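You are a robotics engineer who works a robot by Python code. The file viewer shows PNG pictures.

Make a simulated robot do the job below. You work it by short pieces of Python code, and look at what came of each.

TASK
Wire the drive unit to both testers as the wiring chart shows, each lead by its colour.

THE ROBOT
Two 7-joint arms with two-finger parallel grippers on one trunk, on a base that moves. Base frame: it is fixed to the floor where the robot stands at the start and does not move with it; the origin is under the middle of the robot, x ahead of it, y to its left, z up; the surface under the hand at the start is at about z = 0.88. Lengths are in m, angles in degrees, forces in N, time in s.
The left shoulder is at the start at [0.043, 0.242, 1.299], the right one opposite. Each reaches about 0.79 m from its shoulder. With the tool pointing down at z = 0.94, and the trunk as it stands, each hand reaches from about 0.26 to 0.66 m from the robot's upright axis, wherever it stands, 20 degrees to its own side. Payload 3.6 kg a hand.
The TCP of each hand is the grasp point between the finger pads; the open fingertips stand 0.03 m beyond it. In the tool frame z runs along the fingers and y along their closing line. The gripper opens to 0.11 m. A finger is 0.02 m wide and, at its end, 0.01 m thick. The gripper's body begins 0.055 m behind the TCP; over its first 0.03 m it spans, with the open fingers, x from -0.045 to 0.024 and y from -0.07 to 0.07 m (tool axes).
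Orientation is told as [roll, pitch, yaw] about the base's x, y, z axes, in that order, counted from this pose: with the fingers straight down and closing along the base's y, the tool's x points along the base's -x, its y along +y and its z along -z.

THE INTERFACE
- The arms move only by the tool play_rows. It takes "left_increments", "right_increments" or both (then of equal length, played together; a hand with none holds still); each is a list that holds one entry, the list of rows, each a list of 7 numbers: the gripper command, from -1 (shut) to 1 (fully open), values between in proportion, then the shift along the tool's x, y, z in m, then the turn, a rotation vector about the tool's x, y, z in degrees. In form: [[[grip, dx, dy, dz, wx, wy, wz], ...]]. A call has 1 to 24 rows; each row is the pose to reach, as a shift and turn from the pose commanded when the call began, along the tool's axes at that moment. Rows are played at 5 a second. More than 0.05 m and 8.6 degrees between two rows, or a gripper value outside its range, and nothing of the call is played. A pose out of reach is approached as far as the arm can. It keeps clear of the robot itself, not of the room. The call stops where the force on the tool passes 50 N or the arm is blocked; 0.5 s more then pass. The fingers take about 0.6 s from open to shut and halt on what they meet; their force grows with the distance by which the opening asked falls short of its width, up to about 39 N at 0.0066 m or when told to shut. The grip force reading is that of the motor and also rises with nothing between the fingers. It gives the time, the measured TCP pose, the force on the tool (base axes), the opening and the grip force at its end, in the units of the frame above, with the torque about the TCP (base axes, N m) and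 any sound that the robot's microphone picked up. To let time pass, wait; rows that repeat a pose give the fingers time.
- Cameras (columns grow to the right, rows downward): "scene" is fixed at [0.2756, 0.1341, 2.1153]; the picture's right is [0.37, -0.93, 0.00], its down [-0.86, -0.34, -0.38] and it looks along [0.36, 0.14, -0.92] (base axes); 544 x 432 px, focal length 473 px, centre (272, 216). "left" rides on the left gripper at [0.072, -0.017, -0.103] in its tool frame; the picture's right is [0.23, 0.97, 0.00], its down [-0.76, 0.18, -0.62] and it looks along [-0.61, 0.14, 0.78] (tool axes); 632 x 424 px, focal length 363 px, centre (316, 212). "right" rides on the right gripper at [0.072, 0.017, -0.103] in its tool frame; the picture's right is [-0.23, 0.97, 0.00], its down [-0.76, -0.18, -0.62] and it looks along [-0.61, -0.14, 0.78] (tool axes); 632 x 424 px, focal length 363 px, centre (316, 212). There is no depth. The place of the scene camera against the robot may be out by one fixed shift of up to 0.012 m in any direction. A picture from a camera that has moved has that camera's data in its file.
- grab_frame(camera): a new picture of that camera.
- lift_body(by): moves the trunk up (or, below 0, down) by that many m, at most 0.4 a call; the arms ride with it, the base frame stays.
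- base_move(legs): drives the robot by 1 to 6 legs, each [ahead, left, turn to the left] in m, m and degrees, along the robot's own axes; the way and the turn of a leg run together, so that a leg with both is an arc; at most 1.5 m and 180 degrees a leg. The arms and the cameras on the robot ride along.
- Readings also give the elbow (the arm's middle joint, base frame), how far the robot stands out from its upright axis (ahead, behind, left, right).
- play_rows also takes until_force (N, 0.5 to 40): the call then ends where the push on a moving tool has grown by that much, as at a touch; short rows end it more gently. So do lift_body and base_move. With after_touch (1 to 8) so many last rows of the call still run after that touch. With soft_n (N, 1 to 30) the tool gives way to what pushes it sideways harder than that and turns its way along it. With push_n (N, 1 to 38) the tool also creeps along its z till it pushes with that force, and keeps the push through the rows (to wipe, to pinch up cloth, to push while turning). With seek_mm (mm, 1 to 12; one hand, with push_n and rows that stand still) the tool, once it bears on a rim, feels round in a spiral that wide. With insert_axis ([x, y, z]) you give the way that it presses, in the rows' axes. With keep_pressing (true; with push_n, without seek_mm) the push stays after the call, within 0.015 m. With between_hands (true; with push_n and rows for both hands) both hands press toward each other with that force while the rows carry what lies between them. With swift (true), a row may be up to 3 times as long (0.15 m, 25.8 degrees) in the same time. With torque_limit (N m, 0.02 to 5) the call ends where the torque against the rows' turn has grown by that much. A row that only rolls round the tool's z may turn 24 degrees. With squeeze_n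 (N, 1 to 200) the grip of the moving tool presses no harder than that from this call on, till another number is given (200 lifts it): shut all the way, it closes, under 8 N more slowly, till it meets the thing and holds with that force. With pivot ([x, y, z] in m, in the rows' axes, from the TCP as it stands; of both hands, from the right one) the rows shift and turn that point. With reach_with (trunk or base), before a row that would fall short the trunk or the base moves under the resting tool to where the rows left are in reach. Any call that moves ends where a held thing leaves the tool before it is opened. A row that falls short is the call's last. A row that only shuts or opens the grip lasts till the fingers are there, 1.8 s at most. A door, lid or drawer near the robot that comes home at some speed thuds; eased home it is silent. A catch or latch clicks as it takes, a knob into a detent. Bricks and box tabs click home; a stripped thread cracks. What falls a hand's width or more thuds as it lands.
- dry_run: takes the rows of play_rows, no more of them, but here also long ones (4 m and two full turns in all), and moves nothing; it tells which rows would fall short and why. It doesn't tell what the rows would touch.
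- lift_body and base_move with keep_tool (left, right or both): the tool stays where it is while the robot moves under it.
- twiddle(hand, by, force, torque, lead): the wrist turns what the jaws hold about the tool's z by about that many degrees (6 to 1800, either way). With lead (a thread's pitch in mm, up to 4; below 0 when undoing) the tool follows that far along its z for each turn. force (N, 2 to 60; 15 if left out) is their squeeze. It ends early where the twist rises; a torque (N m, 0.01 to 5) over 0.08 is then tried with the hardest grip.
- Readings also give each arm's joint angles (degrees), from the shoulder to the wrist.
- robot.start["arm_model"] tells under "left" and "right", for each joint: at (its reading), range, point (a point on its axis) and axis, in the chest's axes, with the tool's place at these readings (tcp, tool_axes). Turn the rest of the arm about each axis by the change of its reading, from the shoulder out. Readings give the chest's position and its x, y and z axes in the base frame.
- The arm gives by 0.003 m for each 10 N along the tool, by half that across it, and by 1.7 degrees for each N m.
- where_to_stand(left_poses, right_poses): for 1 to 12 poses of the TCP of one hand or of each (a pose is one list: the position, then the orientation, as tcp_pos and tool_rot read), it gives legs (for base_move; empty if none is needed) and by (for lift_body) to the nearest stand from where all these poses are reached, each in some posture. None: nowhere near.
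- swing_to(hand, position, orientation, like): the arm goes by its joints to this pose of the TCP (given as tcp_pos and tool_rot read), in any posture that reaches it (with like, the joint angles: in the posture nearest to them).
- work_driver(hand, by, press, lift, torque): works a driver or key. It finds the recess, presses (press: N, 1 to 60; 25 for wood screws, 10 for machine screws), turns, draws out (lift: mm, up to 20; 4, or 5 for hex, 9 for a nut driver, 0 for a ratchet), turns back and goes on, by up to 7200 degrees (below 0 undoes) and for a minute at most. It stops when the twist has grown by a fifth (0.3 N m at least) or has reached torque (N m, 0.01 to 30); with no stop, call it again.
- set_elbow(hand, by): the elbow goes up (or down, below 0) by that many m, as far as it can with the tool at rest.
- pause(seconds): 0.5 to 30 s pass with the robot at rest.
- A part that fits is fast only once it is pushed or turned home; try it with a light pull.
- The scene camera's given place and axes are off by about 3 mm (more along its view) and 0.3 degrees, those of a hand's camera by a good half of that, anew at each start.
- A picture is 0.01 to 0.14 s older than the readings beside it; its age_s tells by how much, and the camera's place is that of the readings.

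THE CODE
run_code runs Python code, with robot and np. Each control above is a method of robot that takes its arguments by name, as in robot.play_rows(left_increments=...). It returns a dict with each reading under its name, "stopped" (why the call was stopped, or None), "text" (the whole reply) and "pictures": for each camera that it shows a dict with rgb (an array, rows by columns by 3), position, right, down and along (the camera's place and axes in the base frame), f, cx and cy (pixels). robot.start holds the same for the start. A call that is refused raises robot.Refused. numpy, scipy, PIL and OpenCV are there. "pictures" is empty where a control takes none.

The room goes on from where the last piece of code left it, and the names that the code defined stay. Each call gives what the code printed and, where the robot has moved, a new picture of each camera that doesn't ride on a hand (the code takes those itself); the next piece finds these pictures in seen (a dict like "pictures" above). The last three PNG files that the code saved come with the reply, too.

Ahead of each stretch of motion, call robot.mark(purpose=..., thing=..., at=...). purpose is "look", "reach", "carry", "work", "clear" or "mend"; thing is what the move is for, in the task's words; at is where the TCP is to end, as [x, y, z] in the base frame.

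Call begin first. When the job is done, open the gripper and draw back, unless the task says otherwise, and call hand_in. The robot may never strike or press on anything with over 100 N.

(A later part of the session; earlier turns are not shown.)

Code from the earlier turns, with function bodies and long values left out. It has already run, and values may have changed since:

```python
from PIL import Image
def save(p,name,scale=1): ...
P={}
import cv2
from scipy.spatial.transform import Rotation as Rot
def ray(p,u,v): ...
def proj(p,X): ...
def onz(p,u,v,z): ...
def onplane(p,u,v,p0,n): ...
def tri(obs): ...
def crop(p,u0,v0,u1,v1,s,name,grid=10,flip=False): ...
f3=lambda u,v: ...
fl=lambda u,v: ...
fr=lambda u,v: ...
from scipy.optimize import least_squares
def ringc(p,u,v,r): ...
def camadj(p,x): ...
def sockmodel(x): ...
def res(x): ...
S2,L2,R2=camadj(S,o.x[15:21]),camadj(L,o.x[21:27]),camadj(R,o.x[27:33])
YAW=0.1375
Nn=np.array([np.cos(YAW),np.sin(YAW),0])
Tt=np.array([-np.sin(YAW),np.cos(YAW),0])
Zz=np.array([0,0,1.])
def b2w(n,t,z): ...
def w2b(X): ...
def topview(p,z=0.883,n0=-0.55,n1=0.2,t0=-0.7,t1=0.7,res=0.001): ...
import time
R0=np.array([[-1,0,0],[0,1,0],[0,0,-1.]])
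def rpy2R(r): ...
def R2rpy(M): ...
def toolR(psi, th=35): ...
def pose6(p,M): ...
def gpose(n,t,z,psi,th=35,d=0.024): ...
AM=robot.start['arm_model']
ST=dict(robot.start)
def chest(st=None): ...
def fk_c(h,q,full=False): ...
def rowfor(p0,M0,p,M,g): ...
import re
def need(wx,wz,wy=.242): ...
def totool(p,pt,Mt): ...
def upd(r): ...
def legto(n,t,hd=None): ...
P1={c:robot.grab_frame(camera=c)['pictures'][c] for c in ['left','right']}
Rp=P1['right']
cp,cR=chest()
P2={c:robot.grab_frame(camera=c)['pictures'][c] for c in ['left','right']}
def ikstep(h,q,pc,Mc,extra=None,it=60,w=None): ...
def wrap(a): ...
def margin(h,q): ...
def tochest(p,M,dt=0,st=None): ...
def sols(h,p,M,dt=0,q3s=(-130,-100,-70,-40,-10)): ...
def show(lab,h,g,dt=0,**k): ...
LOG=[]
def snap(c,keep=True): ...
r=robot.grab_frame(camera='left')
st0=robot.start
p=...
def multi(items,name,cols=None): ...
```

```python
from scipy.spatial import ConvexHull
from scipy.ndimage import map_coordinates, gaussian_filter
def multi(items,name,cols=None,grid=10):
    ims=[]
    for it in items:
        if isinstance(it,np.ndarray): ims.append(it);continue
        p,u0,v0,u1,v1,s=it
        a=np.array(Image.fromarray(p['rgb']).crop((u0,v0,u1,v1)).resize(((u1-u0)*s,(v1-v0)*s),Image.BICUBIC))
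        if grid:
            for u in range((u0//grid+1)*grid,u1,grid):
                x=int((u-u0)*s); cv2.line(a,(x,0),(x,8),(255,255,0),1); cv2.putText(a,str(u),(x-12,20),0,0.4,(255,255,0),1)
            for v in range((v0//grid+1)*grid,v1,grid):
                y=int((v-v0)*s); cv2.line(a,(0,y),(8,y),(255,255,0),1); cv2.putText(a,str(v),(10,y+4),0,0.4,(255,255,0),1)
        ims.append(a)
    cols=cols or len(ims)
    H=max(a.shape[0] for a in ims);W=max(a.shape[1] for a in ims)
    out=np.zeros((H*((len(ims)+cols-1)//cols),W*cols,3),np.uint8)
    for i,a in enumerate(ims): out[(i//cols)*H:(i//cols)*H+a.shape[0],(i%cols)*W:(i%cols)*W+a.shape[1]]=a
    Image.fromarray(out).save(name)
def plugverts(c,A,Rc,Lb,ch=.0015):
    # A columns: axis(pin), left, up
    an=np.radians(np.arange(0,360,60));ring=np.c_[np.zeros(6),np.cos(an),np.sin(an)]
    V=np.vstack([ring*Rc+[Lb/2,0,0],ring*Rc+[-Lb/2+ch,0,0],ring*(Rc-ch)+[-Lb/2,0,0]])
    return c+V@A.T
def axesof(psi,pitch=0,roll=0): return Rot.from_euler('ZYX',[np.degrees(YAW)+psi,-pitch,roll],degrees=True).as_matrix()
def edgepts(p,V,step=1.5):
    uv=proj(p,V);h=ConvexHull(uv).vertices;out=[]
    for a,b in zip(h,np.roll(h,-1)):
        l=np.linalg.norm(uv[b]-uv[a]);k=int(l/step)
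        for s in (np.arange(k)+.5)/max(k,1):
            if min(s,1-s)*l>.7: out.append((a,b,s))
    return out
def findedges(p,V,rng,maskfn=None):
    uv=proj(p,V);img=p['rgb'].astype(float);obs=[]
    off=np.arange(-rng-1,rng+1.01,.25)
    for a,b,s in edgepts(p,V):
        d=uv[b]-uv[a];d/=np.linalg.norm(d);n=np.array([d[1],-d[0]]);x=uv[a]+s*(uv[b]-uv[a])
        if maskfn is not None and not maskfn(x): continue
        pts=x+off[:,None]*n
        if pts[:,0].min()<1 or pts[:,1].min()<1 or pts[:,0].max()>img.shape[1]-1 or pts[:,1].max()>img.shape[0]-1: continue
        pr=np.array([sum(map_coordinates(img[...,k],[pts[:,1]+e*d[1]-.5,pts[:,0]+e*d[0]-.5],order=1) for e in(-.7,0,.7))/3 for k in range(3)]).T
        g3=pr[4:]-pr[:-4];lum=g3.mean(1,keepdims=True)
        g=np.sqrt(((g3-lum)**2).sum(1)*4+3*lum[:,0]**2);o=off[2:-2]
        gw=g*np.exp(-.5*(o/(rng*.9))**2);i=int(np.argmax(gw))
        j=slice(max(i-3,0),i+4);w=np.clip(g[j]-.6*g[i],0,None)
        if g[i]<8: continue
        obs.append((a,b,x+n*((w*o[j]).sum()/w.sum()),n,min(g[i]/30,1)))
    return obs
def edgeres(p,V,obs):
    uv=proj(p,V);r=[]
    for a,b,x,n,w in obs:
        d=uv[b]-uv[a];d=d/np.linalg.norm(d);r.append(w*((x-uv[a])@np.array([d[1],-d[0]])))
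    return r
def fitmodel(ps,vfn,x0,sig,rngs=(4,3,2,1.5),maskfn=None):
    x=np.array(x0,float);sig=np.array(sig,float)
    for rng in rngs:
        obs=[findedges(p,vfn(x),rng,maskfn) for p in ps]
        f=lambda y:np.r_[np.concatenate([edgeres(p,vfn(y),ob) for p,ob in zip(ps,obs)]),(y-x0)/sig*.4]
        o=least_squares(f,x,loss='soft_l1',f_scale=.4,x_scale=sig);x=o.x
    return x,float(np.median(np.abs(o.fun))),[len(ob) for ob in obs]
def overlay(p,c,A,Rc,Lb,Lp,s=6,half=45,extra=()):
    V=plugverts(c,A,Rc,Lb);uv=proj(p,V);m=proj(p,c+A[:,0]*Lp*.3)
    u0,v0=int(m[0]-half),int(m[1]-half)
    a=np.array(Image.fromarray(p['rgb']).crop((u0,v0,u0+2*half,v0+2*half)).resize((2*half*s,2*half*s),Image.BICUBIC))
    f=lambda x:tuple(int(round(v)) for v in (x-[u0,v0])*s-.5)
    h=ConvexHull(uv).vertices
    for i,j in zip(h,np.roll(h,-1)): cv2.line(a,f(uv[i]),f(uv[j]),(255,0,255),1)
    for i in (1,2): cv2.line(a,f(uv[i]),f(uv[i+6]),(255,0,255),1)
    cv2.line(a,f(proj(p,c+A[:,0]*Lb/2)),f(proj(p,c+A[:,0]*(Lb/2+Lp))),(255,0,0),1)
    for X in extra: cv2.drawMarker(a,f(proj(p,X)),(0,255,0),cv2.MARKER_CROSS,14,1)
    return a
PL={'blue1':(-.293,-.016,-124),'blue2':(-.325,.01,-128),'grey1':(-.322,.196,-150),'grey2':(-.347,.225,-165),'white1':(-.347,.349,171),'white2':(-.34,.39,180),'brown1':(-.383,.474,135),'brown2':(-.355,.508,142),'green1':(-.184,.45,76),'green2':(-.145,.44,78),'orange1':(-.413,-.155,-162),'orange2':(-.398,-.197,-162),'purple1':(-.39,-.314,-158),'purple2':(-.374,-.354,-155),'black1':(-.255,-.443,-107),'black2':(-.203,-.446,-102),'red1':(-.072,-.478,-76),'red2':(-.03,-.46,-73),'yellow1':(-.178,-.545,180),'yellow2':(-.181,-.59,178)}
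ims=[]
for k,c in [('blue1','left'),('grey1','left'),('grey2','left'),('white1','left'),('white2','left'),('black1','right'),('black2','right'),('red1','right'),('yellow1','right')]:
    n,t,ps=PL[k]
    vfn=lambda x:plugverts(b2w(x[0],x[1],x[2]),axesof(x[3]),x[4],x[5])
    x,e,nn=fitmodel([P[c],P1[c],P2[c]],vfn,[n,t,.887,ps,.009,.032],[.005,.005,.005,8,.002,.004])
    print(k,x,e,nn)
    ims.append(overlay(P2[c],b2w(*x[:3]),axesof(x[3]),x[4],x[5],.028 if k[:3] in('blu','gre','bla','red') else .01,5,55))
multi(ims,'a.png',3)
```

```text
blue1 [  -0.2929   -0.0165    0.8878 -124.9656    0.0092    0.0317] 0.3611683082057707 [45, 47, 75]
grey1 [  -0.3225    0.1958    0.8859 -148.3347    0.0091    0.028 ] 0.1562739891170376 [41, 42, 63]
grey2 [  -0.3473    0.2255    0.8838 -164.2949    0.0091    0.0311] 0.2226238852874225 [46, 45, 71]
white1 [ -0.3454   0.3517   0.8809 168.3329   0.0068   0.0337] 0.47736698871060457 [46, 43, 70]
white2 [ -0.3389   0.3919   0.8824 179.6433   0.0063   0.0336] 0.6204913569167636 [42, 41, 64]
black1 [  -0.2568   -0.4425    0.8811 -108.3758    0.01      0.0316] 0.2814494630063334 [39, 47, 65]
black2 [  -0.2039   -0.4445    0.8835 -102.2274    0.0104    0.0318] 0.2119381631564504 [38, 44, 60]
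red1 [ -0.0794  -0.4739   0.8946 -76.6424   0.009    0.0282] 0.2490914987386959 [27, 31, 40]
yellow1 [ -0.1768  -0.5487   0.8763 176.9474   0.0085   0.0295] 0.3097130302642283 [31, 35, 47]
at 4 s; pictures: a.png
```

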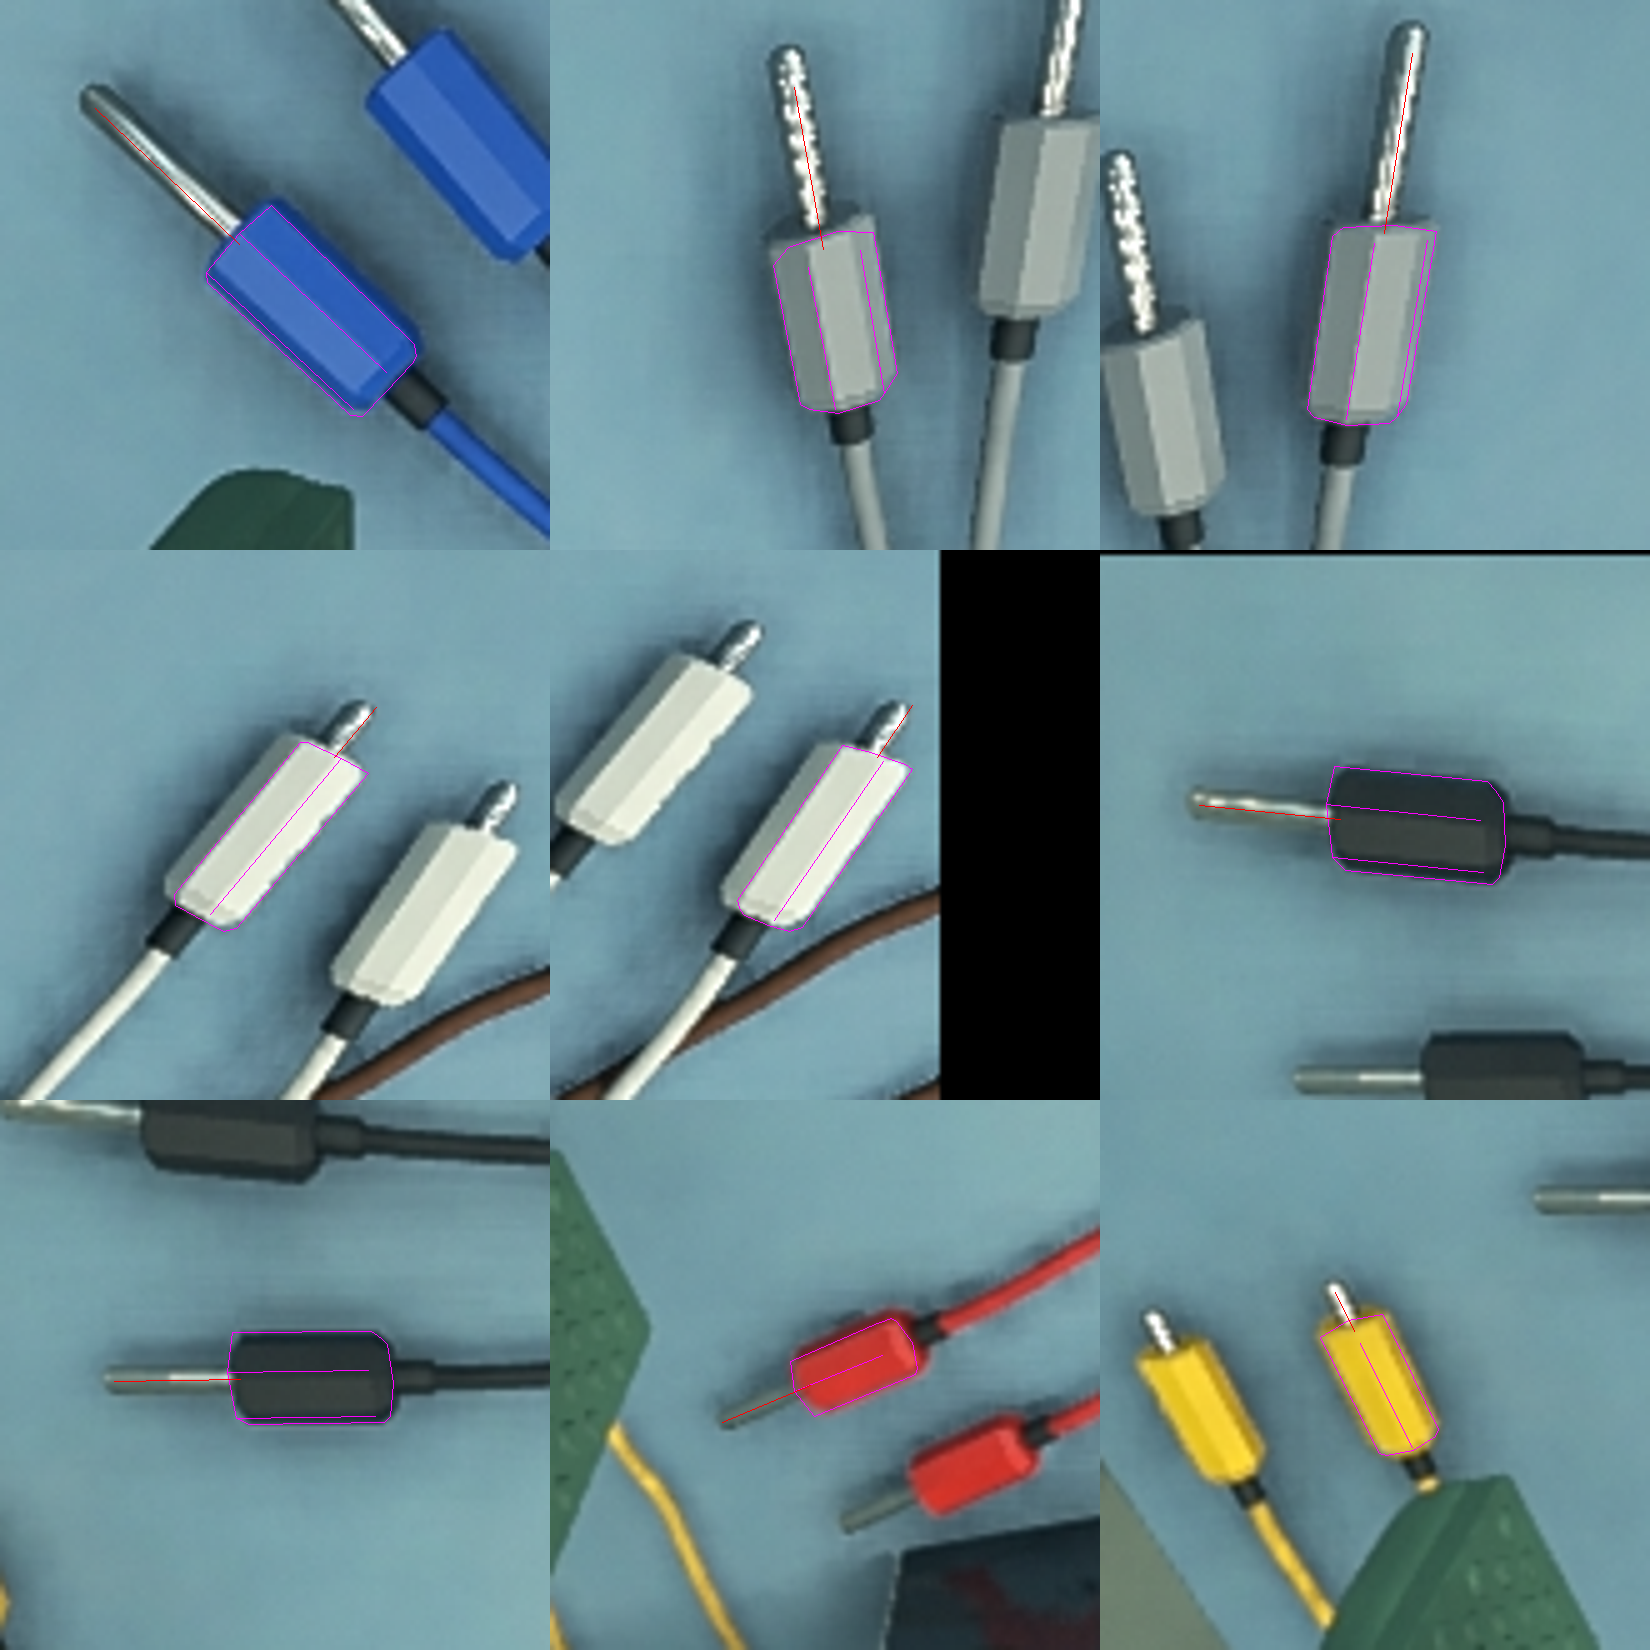

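```python
def plugverts(c,A,Wd,Lb,ch=.002):
    an=np.radians(np.arange(22.5,360,45));ring=np.c_[np.zeros(8),np.cos(an),np.sin(an)]/np.cos(np.radians(22.5))
    V=np.vstack([ring*Wd/2+[Lb/2,0,0],ring*Wd/2+[-Lb/2+ch,0,0],ring*(Wd/2-ch)+[-Lb/2,0,0]])
    return c+V@A.T
def overlay(p,c,A,Wd,Lb,Lp,s=6,half=45,extra=(),cen=None,flip=False):
    V=plugverts(c,A,Wd,Lb);uv=proj(p,V);m=proj(p,c+A[:,0]*Lp*.3) if cen is None else cen
    u0,v0=int(m[0]-half),int(m[1]-half)
    a=np.array(Image.fromarray(p['rgb']).crop((u0,v0,u0+2*half,v0+2*half)).resize((2*half*s,2*half*s),Image.BICUBIC))
    f=lambda x:tuple(int(round(v)) for v in (x-[u0,v0])*s-.5)
    h=ConvexHull(uv).vertices
    for i,j in zip(h,np.roll(h,-1)): cv2.line(a,f(uv[i]),f(uv[j]),(255,0,255),1)
    for i in (1,2): cv2.line(a,f(uv[i]),f(uv[i+8]),(255,0,255),1)
    cv2.line(a,f(proj(p,c+A[:,0]*Lb/2)),f(proj(p,c+A[:,0]*(Lb/2+Lp))),(255,0,0),1)
    for X in extra: cv2.drawMarker(a,f(proj(p,X)),(0,255,0),cv2.MARKER_CROSS,14,1)
    return np.ascontiguousarray(a[::-1,::-1]) if flip else a
ims=[]
for k,c in [('blue1','left'),('grey1','left'),('grey2','left'),('white1','left'),('white2','left'),('black1','right'),('black2','right'),('red1','right'),('yellow1','right')]:
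    n,t,ps=PL[k]
    vfn=lambda x:plugverts(b2w(x[0],x[1],.887),axesof(x[2]),x[3],x[4])
    x,e,nn=fitmodel([P2[c]],vfn,[n,t,ps,.018,.032],[.005,.005,8,.001,.002],rngs=(3,2,1.5,1.2))
    print(k,x,e,nn)
    ims.append(overlay(P2[c],b2w(x[0],x[1],.887),axesof(x[2]),x[3],x[4],.030 if k[:4] in('blue','grey','blac','red1') else .01,5,55))
multi(ims,'a.png',3)
multi([(P2['left'],150,95,200,160,12),(P['left'],420,150,470,215,12)],'b.png',grid=5)
NOM={'left':dict(position=np.array([.072,-.017,-.103]),right=np.array([.227,.9739,0]),along=np.array([-.607,.1413,.782])),'right':dict(position=np.array([.072,.017,-.103]),right=np.array([-.227,.9739,0]),along=np.array([-.607,-.1413,.782]))}
for c in NOM:
    d=NOM[c];d['along']/=np.linalg.norm(d['along']);d['down']=np.cross(d['along'],d['right']);d['down']/=np.linalg.norm(d['down']);d['right']=np.cross(d['down'],d['along']);d.update(f=362.8,cx=316.,cy=212.)
    print(c,[proj(d,[x,y,.03]) for y in(-.055,.055) for x in (.01,-.01)])
```

```text
blue1 [  -0.2932   -0.0168 -124.348     0.0157    0.0323] 0.04801072391532197 [75]
grey1 [  -0.3235    0.1948 -148.6093    0.0168    0.0295] 0.14054531871954612 [65]
grey2 [  -0.3478    0.2239 -164.6638    0.0157    0.0311] 0.1454835549637681 [70]
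white1 [ -0.3458   0.3505 168.4383   0.0171   0.033 ] 0.07194664331291215 [59]
white2 [ -0.3384   0.3922 162.6762   0.0219   0.0319] 0.5606830403443208 [63]
black1 [  -0.2578   -0.4394 -108.5628    0.0178    0.0324] 0.15794075002504132 [64]
black2 [  -0.2049   -0.4424 -102.5818    0.018     0.0323] 0.08954296190507666 [57]
red1 [ -0.0739  -0.4761 -76.9966   0.015    0.0295] 0.11050856408633279 [39]
yellow1 [ -0.1805  -0.5422 176.7755   0.0145   0.0293] 0.05867689782220084 [47]
left [array([180.0704,  99.072 ]), array([180.0967, 145.5445]), array([449.9985, 157.2976]), array([430.0355, 195.0531])]
right [array([182.0015, 157.2976]), array([201.9645, 195.0531]), array([451.9296,  99.072 ]), array([451.9033, 145.5445])]
at 4 s; pictures: a.png, b.png
```

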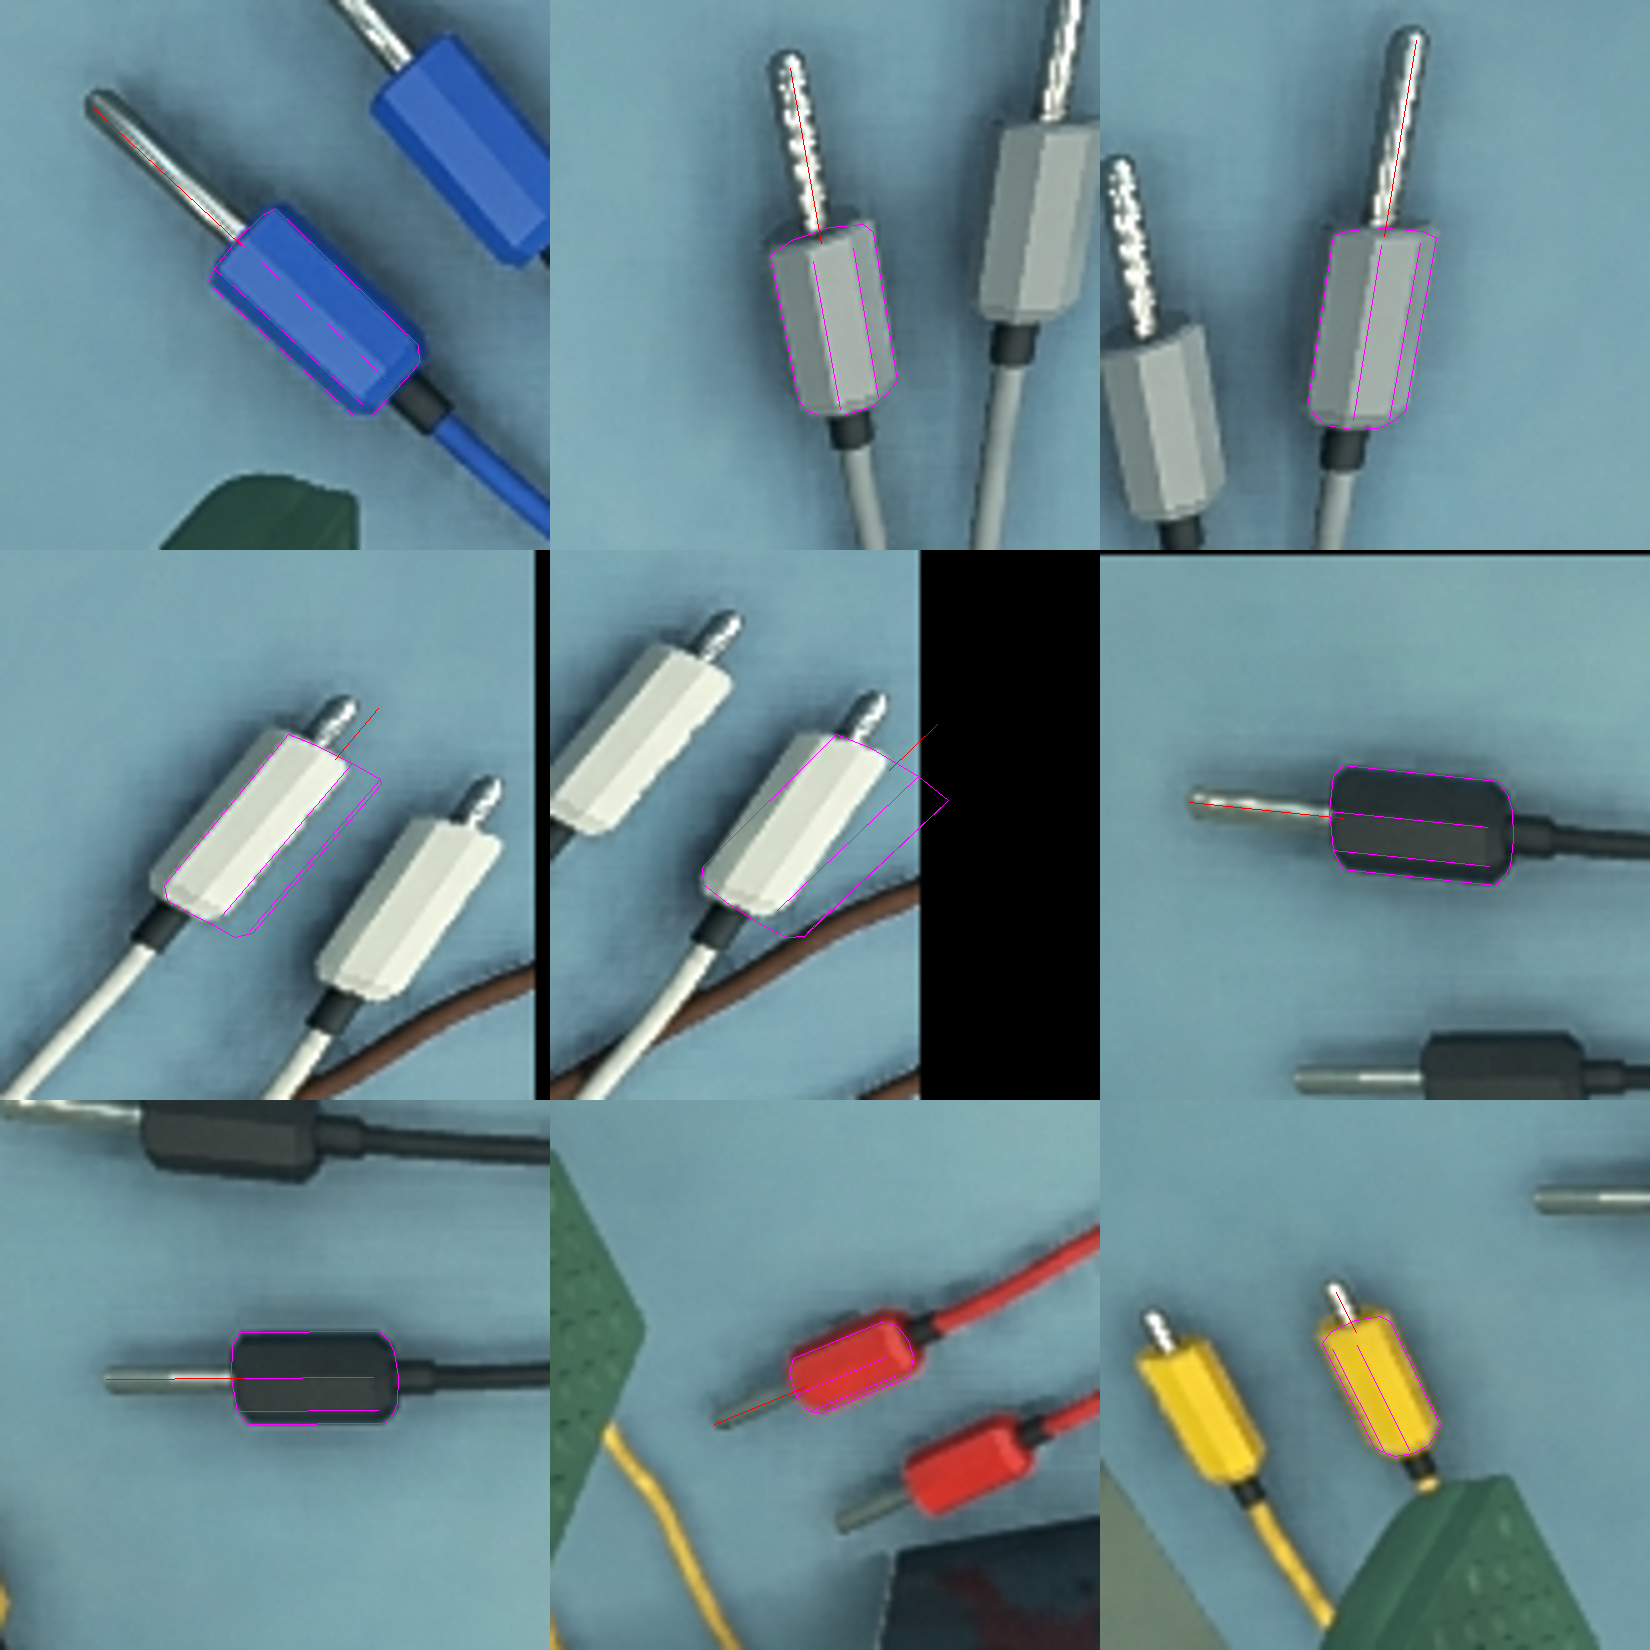

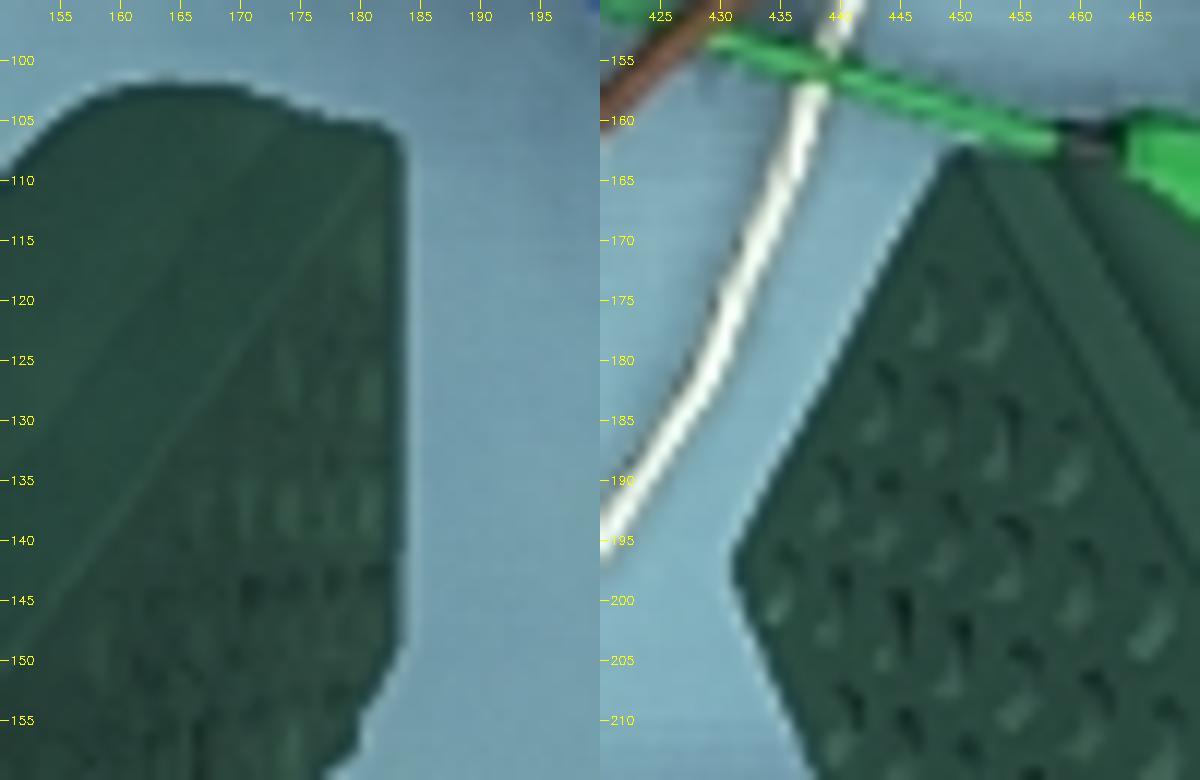

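```python
TZ=0.878
def gp(n,t,z,psi,th=35,s=.002,dh=-.0023):
    # TCP pose for a plug whose body centre is at (n,t,z), pin heading psi
    M=toolR(psi,th);A=axesof(psi)
    return b2w(n,t,z)+A[:,0]*s+Zz*dh-M[:,2]*.03,M
def best(h,g,base):
    out={}
    for q,el in sols(h,*g,base+0.352,q3s=(-135,-120,-105,-90,-70,-50)):
        if el[2]<1.0: continue
        b='+' if q[5]>0 else '-';m=margin(h,q).min()
        if b not in out or m>out[b][0]: out[b]=(m,q)
    return ' | '.join('%s %3d %s'%(b,out[b][0],np.round(out[b][1]).astype(int)) for b in sorted(out))
t0=time.time()
for h,k,bases in [('left','green1',(.08,.3)),('right','green1',(.3,.4)),('left','brown1',(.08,.3)),('right','brown1',(.3,.4)),('left','white1',(.08,.3)),('right','white1',(.2,.3)),('left','grey1',(.08,.3)),('right','grey1',(.15,.3)),('left','blue1',(.08,.25)),('right','blue1',(.08,.25)),('left','black1',(-.25,-.35)),('right','black1',(-.1,-.3)),('left','purple1',(-.25,)),('right','orange1',(-.25,-.1)),('right','purple1',(-.1,)),('right','yellow1',(-.25,))]:
    n,t,ps=PL[k]
    for b in bases: print(h,k,b,best(h,gp(n,t,.887,ps),b))
for h,g,b in [('right',(-.15,-.23,.887,-85),.08),('left',(-.15,.2,.887,85),-.1)]: print(h,g,b,best(h,gp(*g),b))
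for h in ('left','right'):
    sg=1 if h=='left' else -1
    for dt in (-.25,-.1,.1,.22): print(h,'ins dt',dt,best(h,gp(-.016,sg*(.242+dt),.938,0),0))
print(time.time()-t0)
```

```text
left green1 0.08 +  17 [ 115   44 -120   98 -146  111  -84] | -   7 [ 124   38 -135   98  107  -98  164]
left green1 0.3 +  26 [ 114    8 -120   84 -131  115  -70] | -   8 [  93   14  -90   84  128 -156 -152]
right green1 0.3 +  24 [  80    1  -70   74 -133   79  148] | -  26 [ 93   4 -90  74 102 -61  10]
right green1 0.4 +  26 [  79   19  -70   89 -127   79  146] | -  44 [ 93  21 -90  89 104 -61   7]
left brown1 0.08 +  26 [ 116   63 -120  117 -138  136  -43] | -  20 [ 116   63 -120  117  144 -136 -121]
left brown1 0.3 +  32 [ 104   27 -105  111 -119  131  -10] | -  10 [ 117   23 -120  111  153 -112 -110]
right brown1 0.3 +  20 [ 92  -2 -90  84 -95  79 104] | -  20 [ 92  -2 -90  84 130 -79 -31]
right brown1 0.4 +  39 [ 92  16 -90 102 -95  79 103] | -  33 [ 92  16 -90 102 130 -79 -32]
left white1 0.08 +  35 [ 104   48 -105  101 -113  129   -3] | -   5 [ 115   45 -120  101  158 -117 -101]
left white1 0.3 +  36 [ 104   13 -105   87  -93  113   23] | -   3 [  93   15  -90   87  160 -129  -68]
right white1 0.2 +   6 [  93  -16  -90   52 -102  116   39] | -   6 [  93  -16  -90   52  155 -116  -63]
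right white1 0.3 +  27 [  93    5  -90   77 -100  113   45] | -  13 [  79    2  -70   77  151 -137  -42]
left grey1 0.08 +  46 [ 93  38 -90  97 -95 105  54] | -  13 [  79   36  -70   97  150 -122  -46]
left grey1 0.3 +  24 [ 93   1 -90  72 -93  98  67] | -  21 [  80   -1  -70   72  137 -118  -39]
right grey1 0.15 +  10 [  93  -12  -90   55 -138  151  -21] | -  -3 [  93  -12  -90   55  168 -151  -75]
right grey1 0.3 +  34 [ 104   15 -105   86 -111  129   -6] | -   1 [ 104   15 -105   86  162 -129  -93]
left blue1 0.08 +  33 [ 93  11 -90  83 -91  79  99] | -  31 [ 79   8 -70  83 124 -99 -25]
left blue1 0.25 
right blue1 0.08 +  25 [ 114    3 -120   81 -104  121  -28] | -   4 [ 114    3 -120   81  159 -121 -125]
right blue1 0.25 +  26 [ 115   32 -120   99 -122  126  -38] | -  17 [ 115   32 -120   99  147 -126 -129]
left black1 -0.25 +  18 [ 93  -5 -90  66 -94  71 117] | -  18 [ 93  -5 -90  66 125 -71 -24]
left black1 -0.35 +  36 [ 93  14 -90  85 -94  70 118] | -  36 [ 93  14 -90  85 125 -70 -24]
right black1 -0.1 +  25 [ 115   41 -120  100 -138  126  -61] | -  21 [ 104   44 -105  100  135 -143 -142]
right black1 -0.3 +  26 [ 115    8 -120   85 -118  123  -46] | -  16 [ 115    8 -120   85  148 -123 -141]
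left purple1 -0.25 +  32 [ 92   9 -90  93 -95  97  72] | -  19 [ 92   9 -90  93 144 -97 -49]
right orange1 -0.25 +  11 [  92  -11  -90   73 -113  128   24] | -   5 [  92  -11  -90   73  158 -128  -64]
right orange1 -0.1 +  37 [ 105   15 -105  103  -92  109   30] | -   6 [ 105   15 -105  103  157 -109  -80]
right purple1 -0.1 +  31 [ 104   41 -105  112 -110  125    6] | -   9 [ 116   37 -120  112  155 -110 -100]
right yellow1 -0.25 +  17 [ 102   17 -120   27 -117  146  -51] | -  -6 [ 105   15 -135   28 -171 -140 -120]
right (-0.15, -0.23, 0.887, -85) 0.08 +  26 [ 113   29 -120   82 -138  114  -80] | -   2 [ 121   23 -135   82  121 -100  169]
left (-0.15, 0.2, 0.887, 85) -0.1 +  26 [ 113   27 -120   81 -137  114  -79] | -   2 [ 121   21 -135   81  122 -100  169]
left ins dt -0.25 +  20 [ 107   -2 -105   52 -127   73 -138] | -  21 [100  -1 -90  52  83 -82  82]
left ins dt -0.1 +  32 [ 109   23 -105   73 -129   70 -140] | -  46 [100  24 -90  73  84 -80  78]
left ins dt 0.1 +  13 [ 117   43 -120   73 -107   52 -158] | -  67 [ 89  45 -70  73  84 -78  50]
left ins dt 0.22 +  11 [  81   47  -50   58 -140   80  161] | -  56 [100  51 -90  58 102 -63  25]
right ins dt -0.25 +  21 [ 107   -2 -105   53 -128   74 -138] | -  22 [100  -1 -90  53  83 -82  83]
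right ins dt -0.1 +  32 [ 109   23 -105   74 -129   70 -140] | -  47 [100  24 -90  74  83 -80  78]
right ins dt 0.1 +  14 [ 118   43 -120   74 -108   53 -158] | -  68 [ 89  45 -70  74  84 -78  51]
right ins dt 0.22 +  10 [  81   47  -50   59 -140   80  162] | -  57 [ 90  51 -70  59  94 -72  27]
13.836796045303345
at 4 s; pictures: none, as the robot has not moved
```

```python
from scipy.interpolate import PchipInterpolator, CubicSpline
def toolR(psi,th=35,ro=0):
    return Rot.from_euler('ZXY',[psi+np.degrees(YAW),ro,-th],degrees=True).as_matrix()@R0
def Rang(M):
    a=Rot.from_matrix(M@R0.T).as_euler('ZXY',degrees=True);return np.array([a[0]-np.degrees(YAW),-a[2],a[1]])
def cur(h): return np.array(ST[h+'_tcp_pos']),rpy2R(ST[h+'_tool_rot'])
GR={'left':1.,'right':1.}
def gcmd(w): return float(np.clip(w/.055-1,-1,1))
def W(p,psi,th=35,ro=0): return np.r_[p,psi,th,ro]
def wp(n,t,z,psi,th=35): return W(b2w(n,t,z),psi,th)
def wplug(n,t,z,psi,th=35,back=0,up=0,**k):
    p,M=gp(n,t,z,psi,th,**k);return W(p-M[:,2]*back+Zz*up,psi,th)
def curW(h,near=None):
    p,M=cur(h);a=Rang(M)
    if near is not None: a[0]+=360*np.round((near-a[0])/360)
    return np.r_[p,a]
def sample(ws,N=None,vmax=.044,wmax=8.2,ease=(True,True)):
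    ws=np.array(ws)
    d=np.maximum(np.linalg.norm(np.diff(ws[:,:3],axis=0),axis=1)/vmax,np.linalg.norm(np.diff(ws[:,3:],axis=0),axis=1)/wmax)+1e-3
    sp=PchipInterpolator(np.r_[0,np.cumsum(d)],ws)
    u=np.linspace(0,d.sum(),600);X=sp(u)
    c=np.r_[0,np.cumsum(np.maximum(np.linalg.norm(np.diff(X[:,:3],axis=0),axis=1)/vmax,np.linalg.norm(np.diff(X[:,3:],axis=0),axis=1)/wmax)+1e-9)]
    def prof(n):
        v=np.ones(n)
        if n>=4:
            if ease[0]: v[0]=.45;v[1]=.85
            if ease[1]: v[-1]=.35;v[-2]=.75
        return v
    n=max(N or 1,1)
    while c[-1]/prof(n).sum()>1: n+=1
    s=np.cumsum(prof(n))/prof(n).sum()*c[-1]
    return sp(np.interp(s,c,u))
def torows(h,X,g,org=None):
    p0,M0=org or cur(h);g=np.broadcast_to(g,len(X))
    return [rowfor(p0,M0,x[:3],toolR(*x[3:]),gi) for x,gi in zip(X,g)]
def gramp(g0,g1,n,a=0,b=.6):
    return g0+(g1-g0)*np.clip((np.arange(1,n+1)/n-a)/(b-a),0,1)
def dry(**kw):
    r=robot.dry_run(**{h+'_increments':[torows(h,X,GR[h])] for h,X in kw.items()});return r['text']
def thin(X,n=24):
    X=np.array(X)
    return X if len(X)<=n else X[np.round(np.linspace(0,len(X)-1,n+1)[1:]).astype(int)]
def brief(r=None):
    if r is not None and r.get('stopped'): print('STOPPED',r['stopped'])
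    if r is not None:
        for l in r['text'].split('\n'):
            if not re.match(r'(time_s|left_|right_|trunk|robot x|stands|chest)',l): print('  >',l)
    for h in ('left','right'):
        p,M=cur(h);F=np.array(ST[h+'_ft_force'])
        print(h,'tcp',w2b(p),'ang',np.round(Rang(M),1),'F',np.round([F@Nn,F@Tt,F[2]],1),'w',ST[h+'_gripper_width'],'gf',ST[h+'_grasp_force'],'q',np.round(ST[h+'_joint angles']).astype(int),'elb',np.round(w2b(ST[h+'_elbow']),2))
    x,y,hd=ST['robot x, y, heading'];print('t',ST['time_s'],'base',w2b([x,y,0])[:2],hd,'chest z',ST['chest position'][2])
def play(left=None,right=None,gl=None,gr=None,**kw):
    a={}
    for h,X,g in (('left',left,gl),('right',right,gr)):
        if X is not None:
            g=GR[h] if g is None else g
            a[h+'_increments']=[torows(h,X,g)];GR[h]=float(np.atleast_1d(g)[-1])
    r=upd(robot.play_rows(**a,**kw));return r
def mark(purpose,thing,x): robot.mark(purpose=purpose,thing=thing,at=[float(v) for v in x[:3]])
def both(wl,wr,**k):
    n=max(len(sample(wl,**k)),len(sample(wr,**k)));return sample(wl,n,**k),sample(wr,n,**k)
print(curW('left'),curW('right'))
pre=wplug(-.073,-.477,.887,-76,back=.05)
wl=[curW('left'),wp(-.2,-.2,1.06,-45,25),pre]
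wr=[curW('right'),wp(-.30,-.53,1.14,-30,18),wp(-.33,-.63,1.07,-60,33)]
XL,XR=both(wl,wr);print(len(XL))
print(dry(left=XL,right=XR))
print(dry(left=np.vstack([XL[1::2],pre,wplug(-.073,-.477,.887,-76),wplug(-.08,-.46,.95,-70),wplug(-.2,-.25,1.0,-30),wplug(-.2,0,1.0,0)])))
```

```text
[ 0.4335  0.4064  1.1123  0.3326 -6.2    -0.0994] [ 0.5497 -0.016   1.1642  0.2218  0.1     0.    ]
16
every row is in reach
left hand would fall short: row 12, 13 (row 12: the arm would meet the other arm; short by 0.131 m and 22.0 degrees; another posture of the arm reaches the last pose; with reach_with the robot looks for a place from which the rows are in reach)
at 4 s; pictures: scene
```

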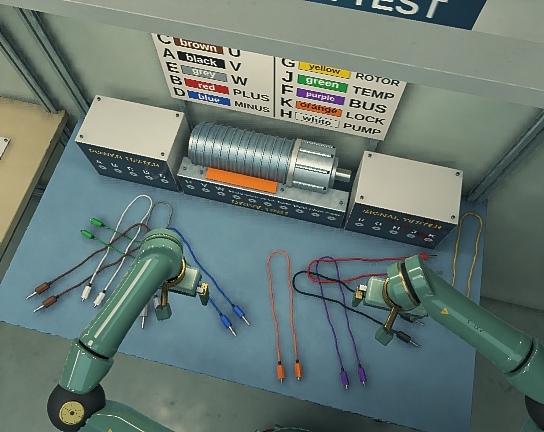

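```python
ext=[wplug(-.073,-.477,.887,-76),wplug(-.08,-.46,.95,-70),wplug(-.2,-.25,1.0,-30),wplug(-.2,0,1.0,0)]
t=dry(left=np.vstack([XL,ext]),right=np.vstack([XR,[XR[-1]]*4]));print(t)
if 'every' in t:
    mark('reach','red lead',pre)
    r=play(left=XL,right=XR,gl=gramp(1,gcmd(.036),len(XL)),gr=gramp(1,gcmd(.04),len(XL)));brief(r)
    print(w2b(pre[:3]))
    pl=snap('left');pr=snap('right');ps_=snap('scene')
    def savef(p,name,s=2):
        a=np.array(Image.fromarray(p['rgb']).resize((int(p['rgb'].shape[1]*s),int(p['rgb'].shape[0]*s)),Image.LANCZOS));Image.fromarray(a[::-1,::-1]).save(name)
    save(pl,'l.png',2);save(pr,'r.png',2);save(ps_,'s.png',2.5)
```

```text
every row is in reach
  > left joints allow a turn about the tool's z of: [160.0, -200.0]
  > right joints allow a turn about the tool's z of: [280.0, -90.0]
left tcp [-0.0838 -0.4342  0.9487] ang [-76.2  35.1  -0.1] F [-0.3  0.2 -0.1] w 0.0359 gf 0.0 q [ 97  -1 -85  44 123 -72 -16] elb [-0.33 -0.14  1.1 ]
right tcp [-0.3264 -0.6305  1.0698] ang [-60.1  32.8  -0.1] F [ 0.6  0.6 -0.2] w 0.04 gf 0.1 q [ 151   47 -122  134 -126  121  -86] elb [-0.48 -0.8   1.29]
t 8.7 base [-0.7367 -0.349 ] 8.0 chest z 1.1316
[-0.0836 -0.4344  0.9502]
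at 9 s; pictures: scene, l.png, r.png, s.png
```

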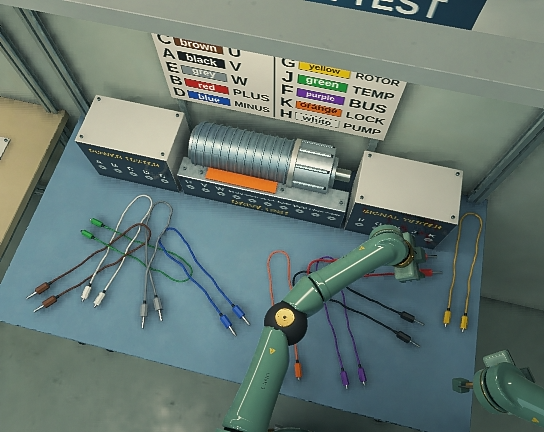

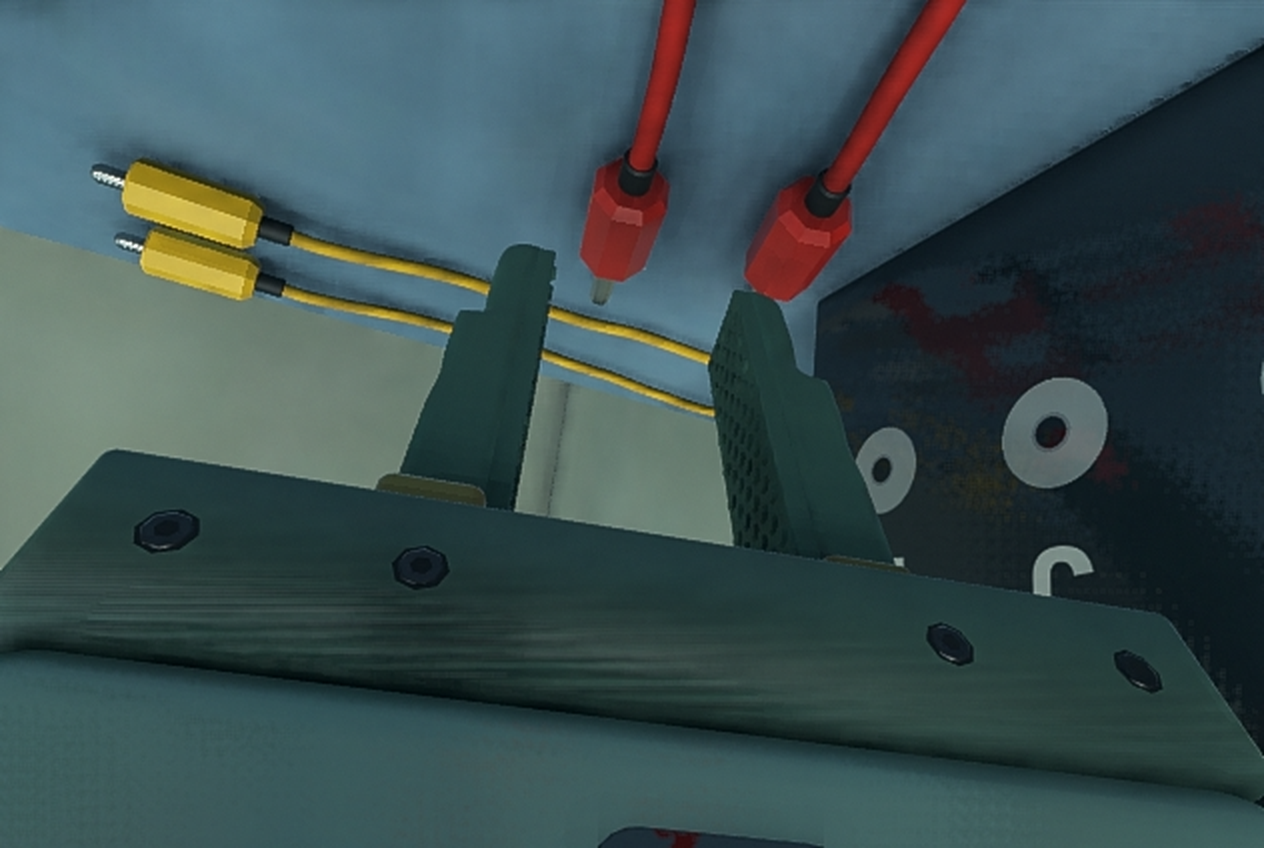

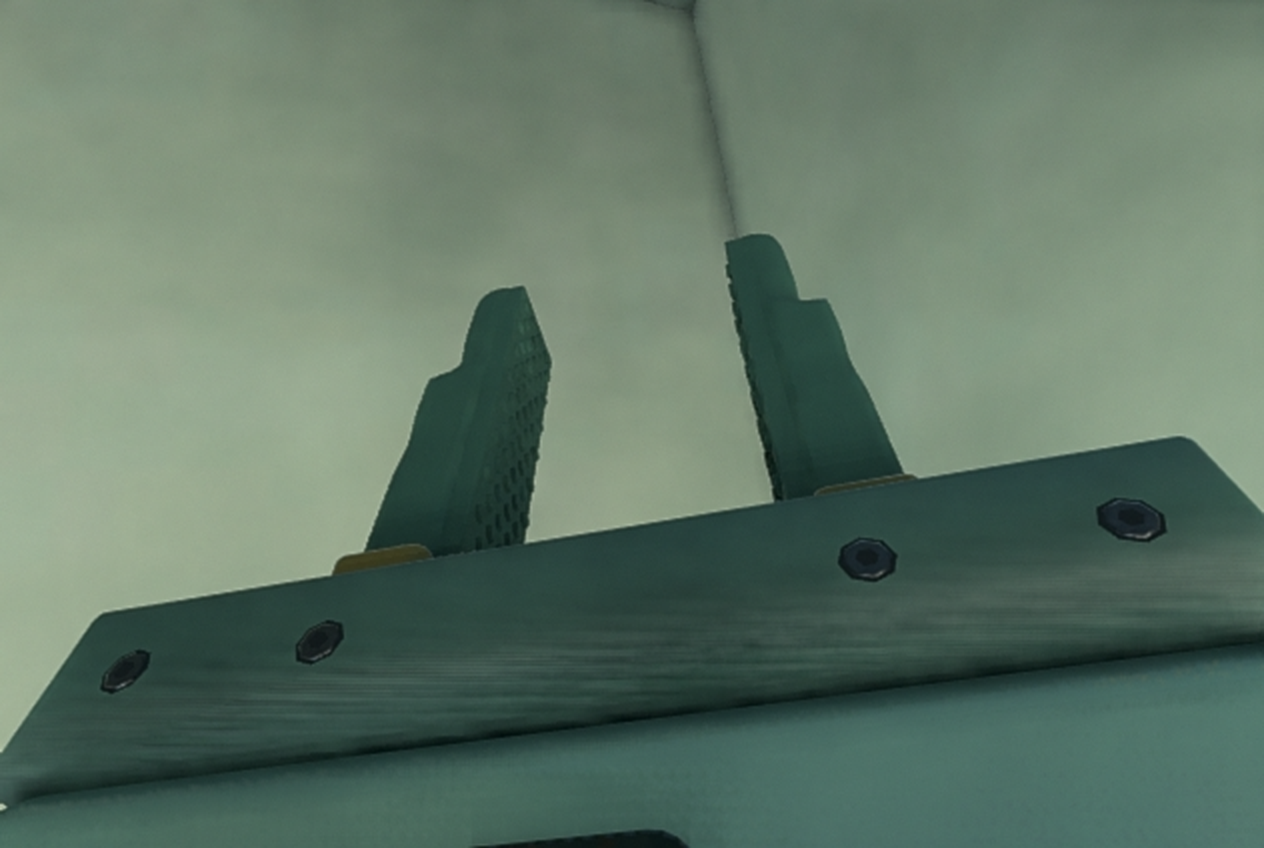

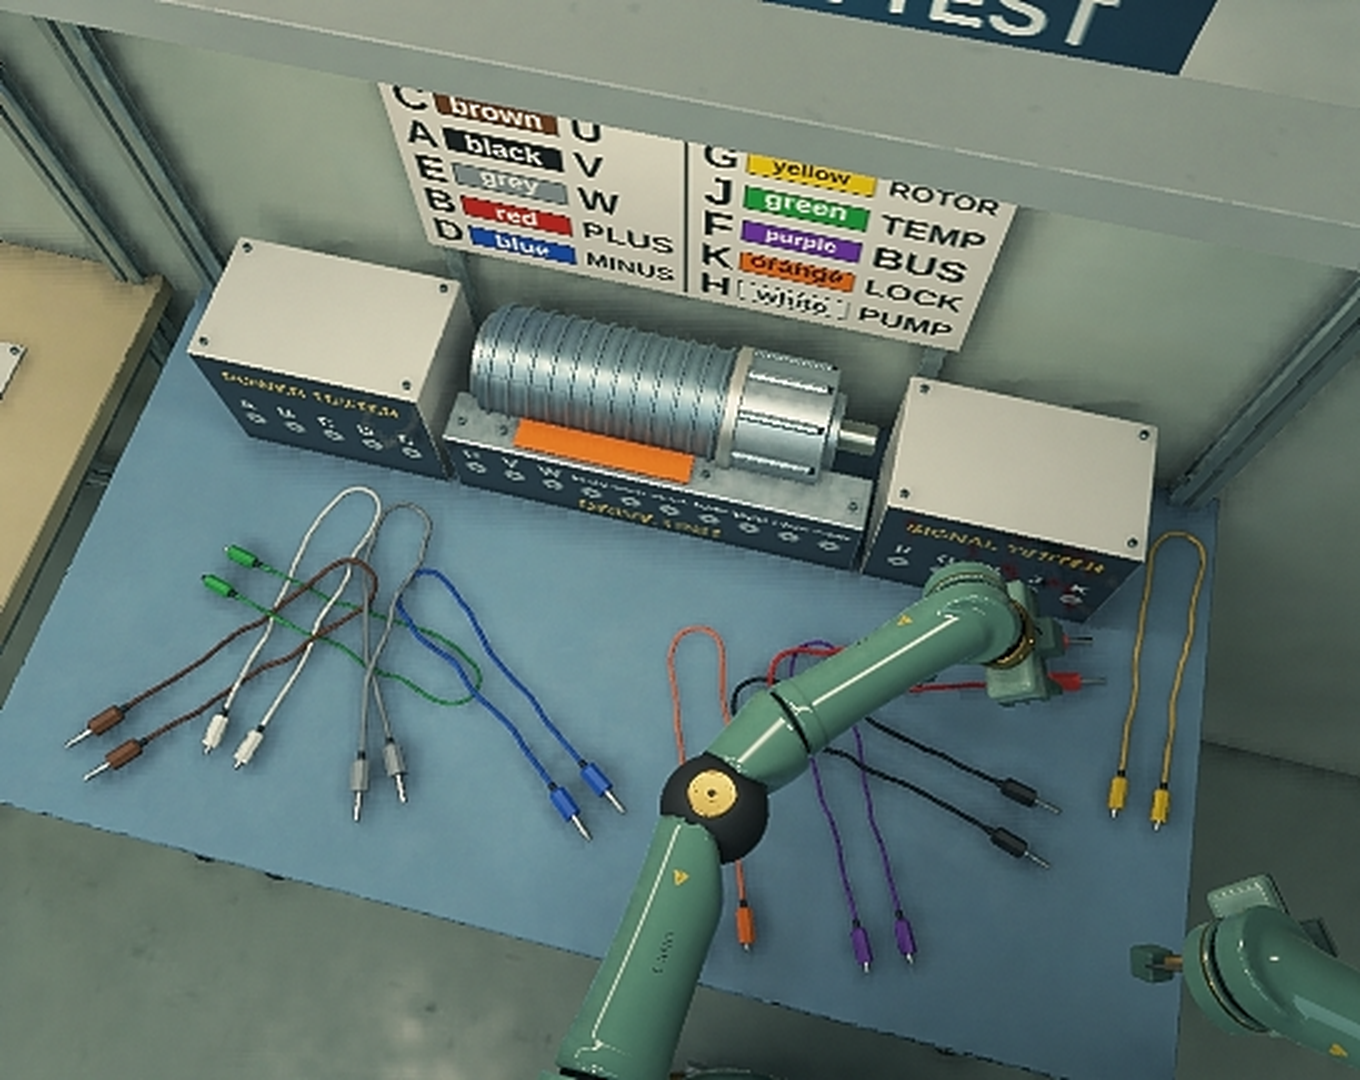

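```python
multi([(pl,245,110,295,190,11),(pl,345,135,395,200,11),(pr,235,130,285,195,11),(pr,350,105,400,170,11)],'a.png',grid=5,cols=4)
multi([(pl,280,60,440,165,7),(pl,35,70,160,160,7)],'b.png',cols=1)
multi([(pl,490,180,565,250,12)],'c.png')
```

```text
at 9 s; pictures: b.png, c.png
```

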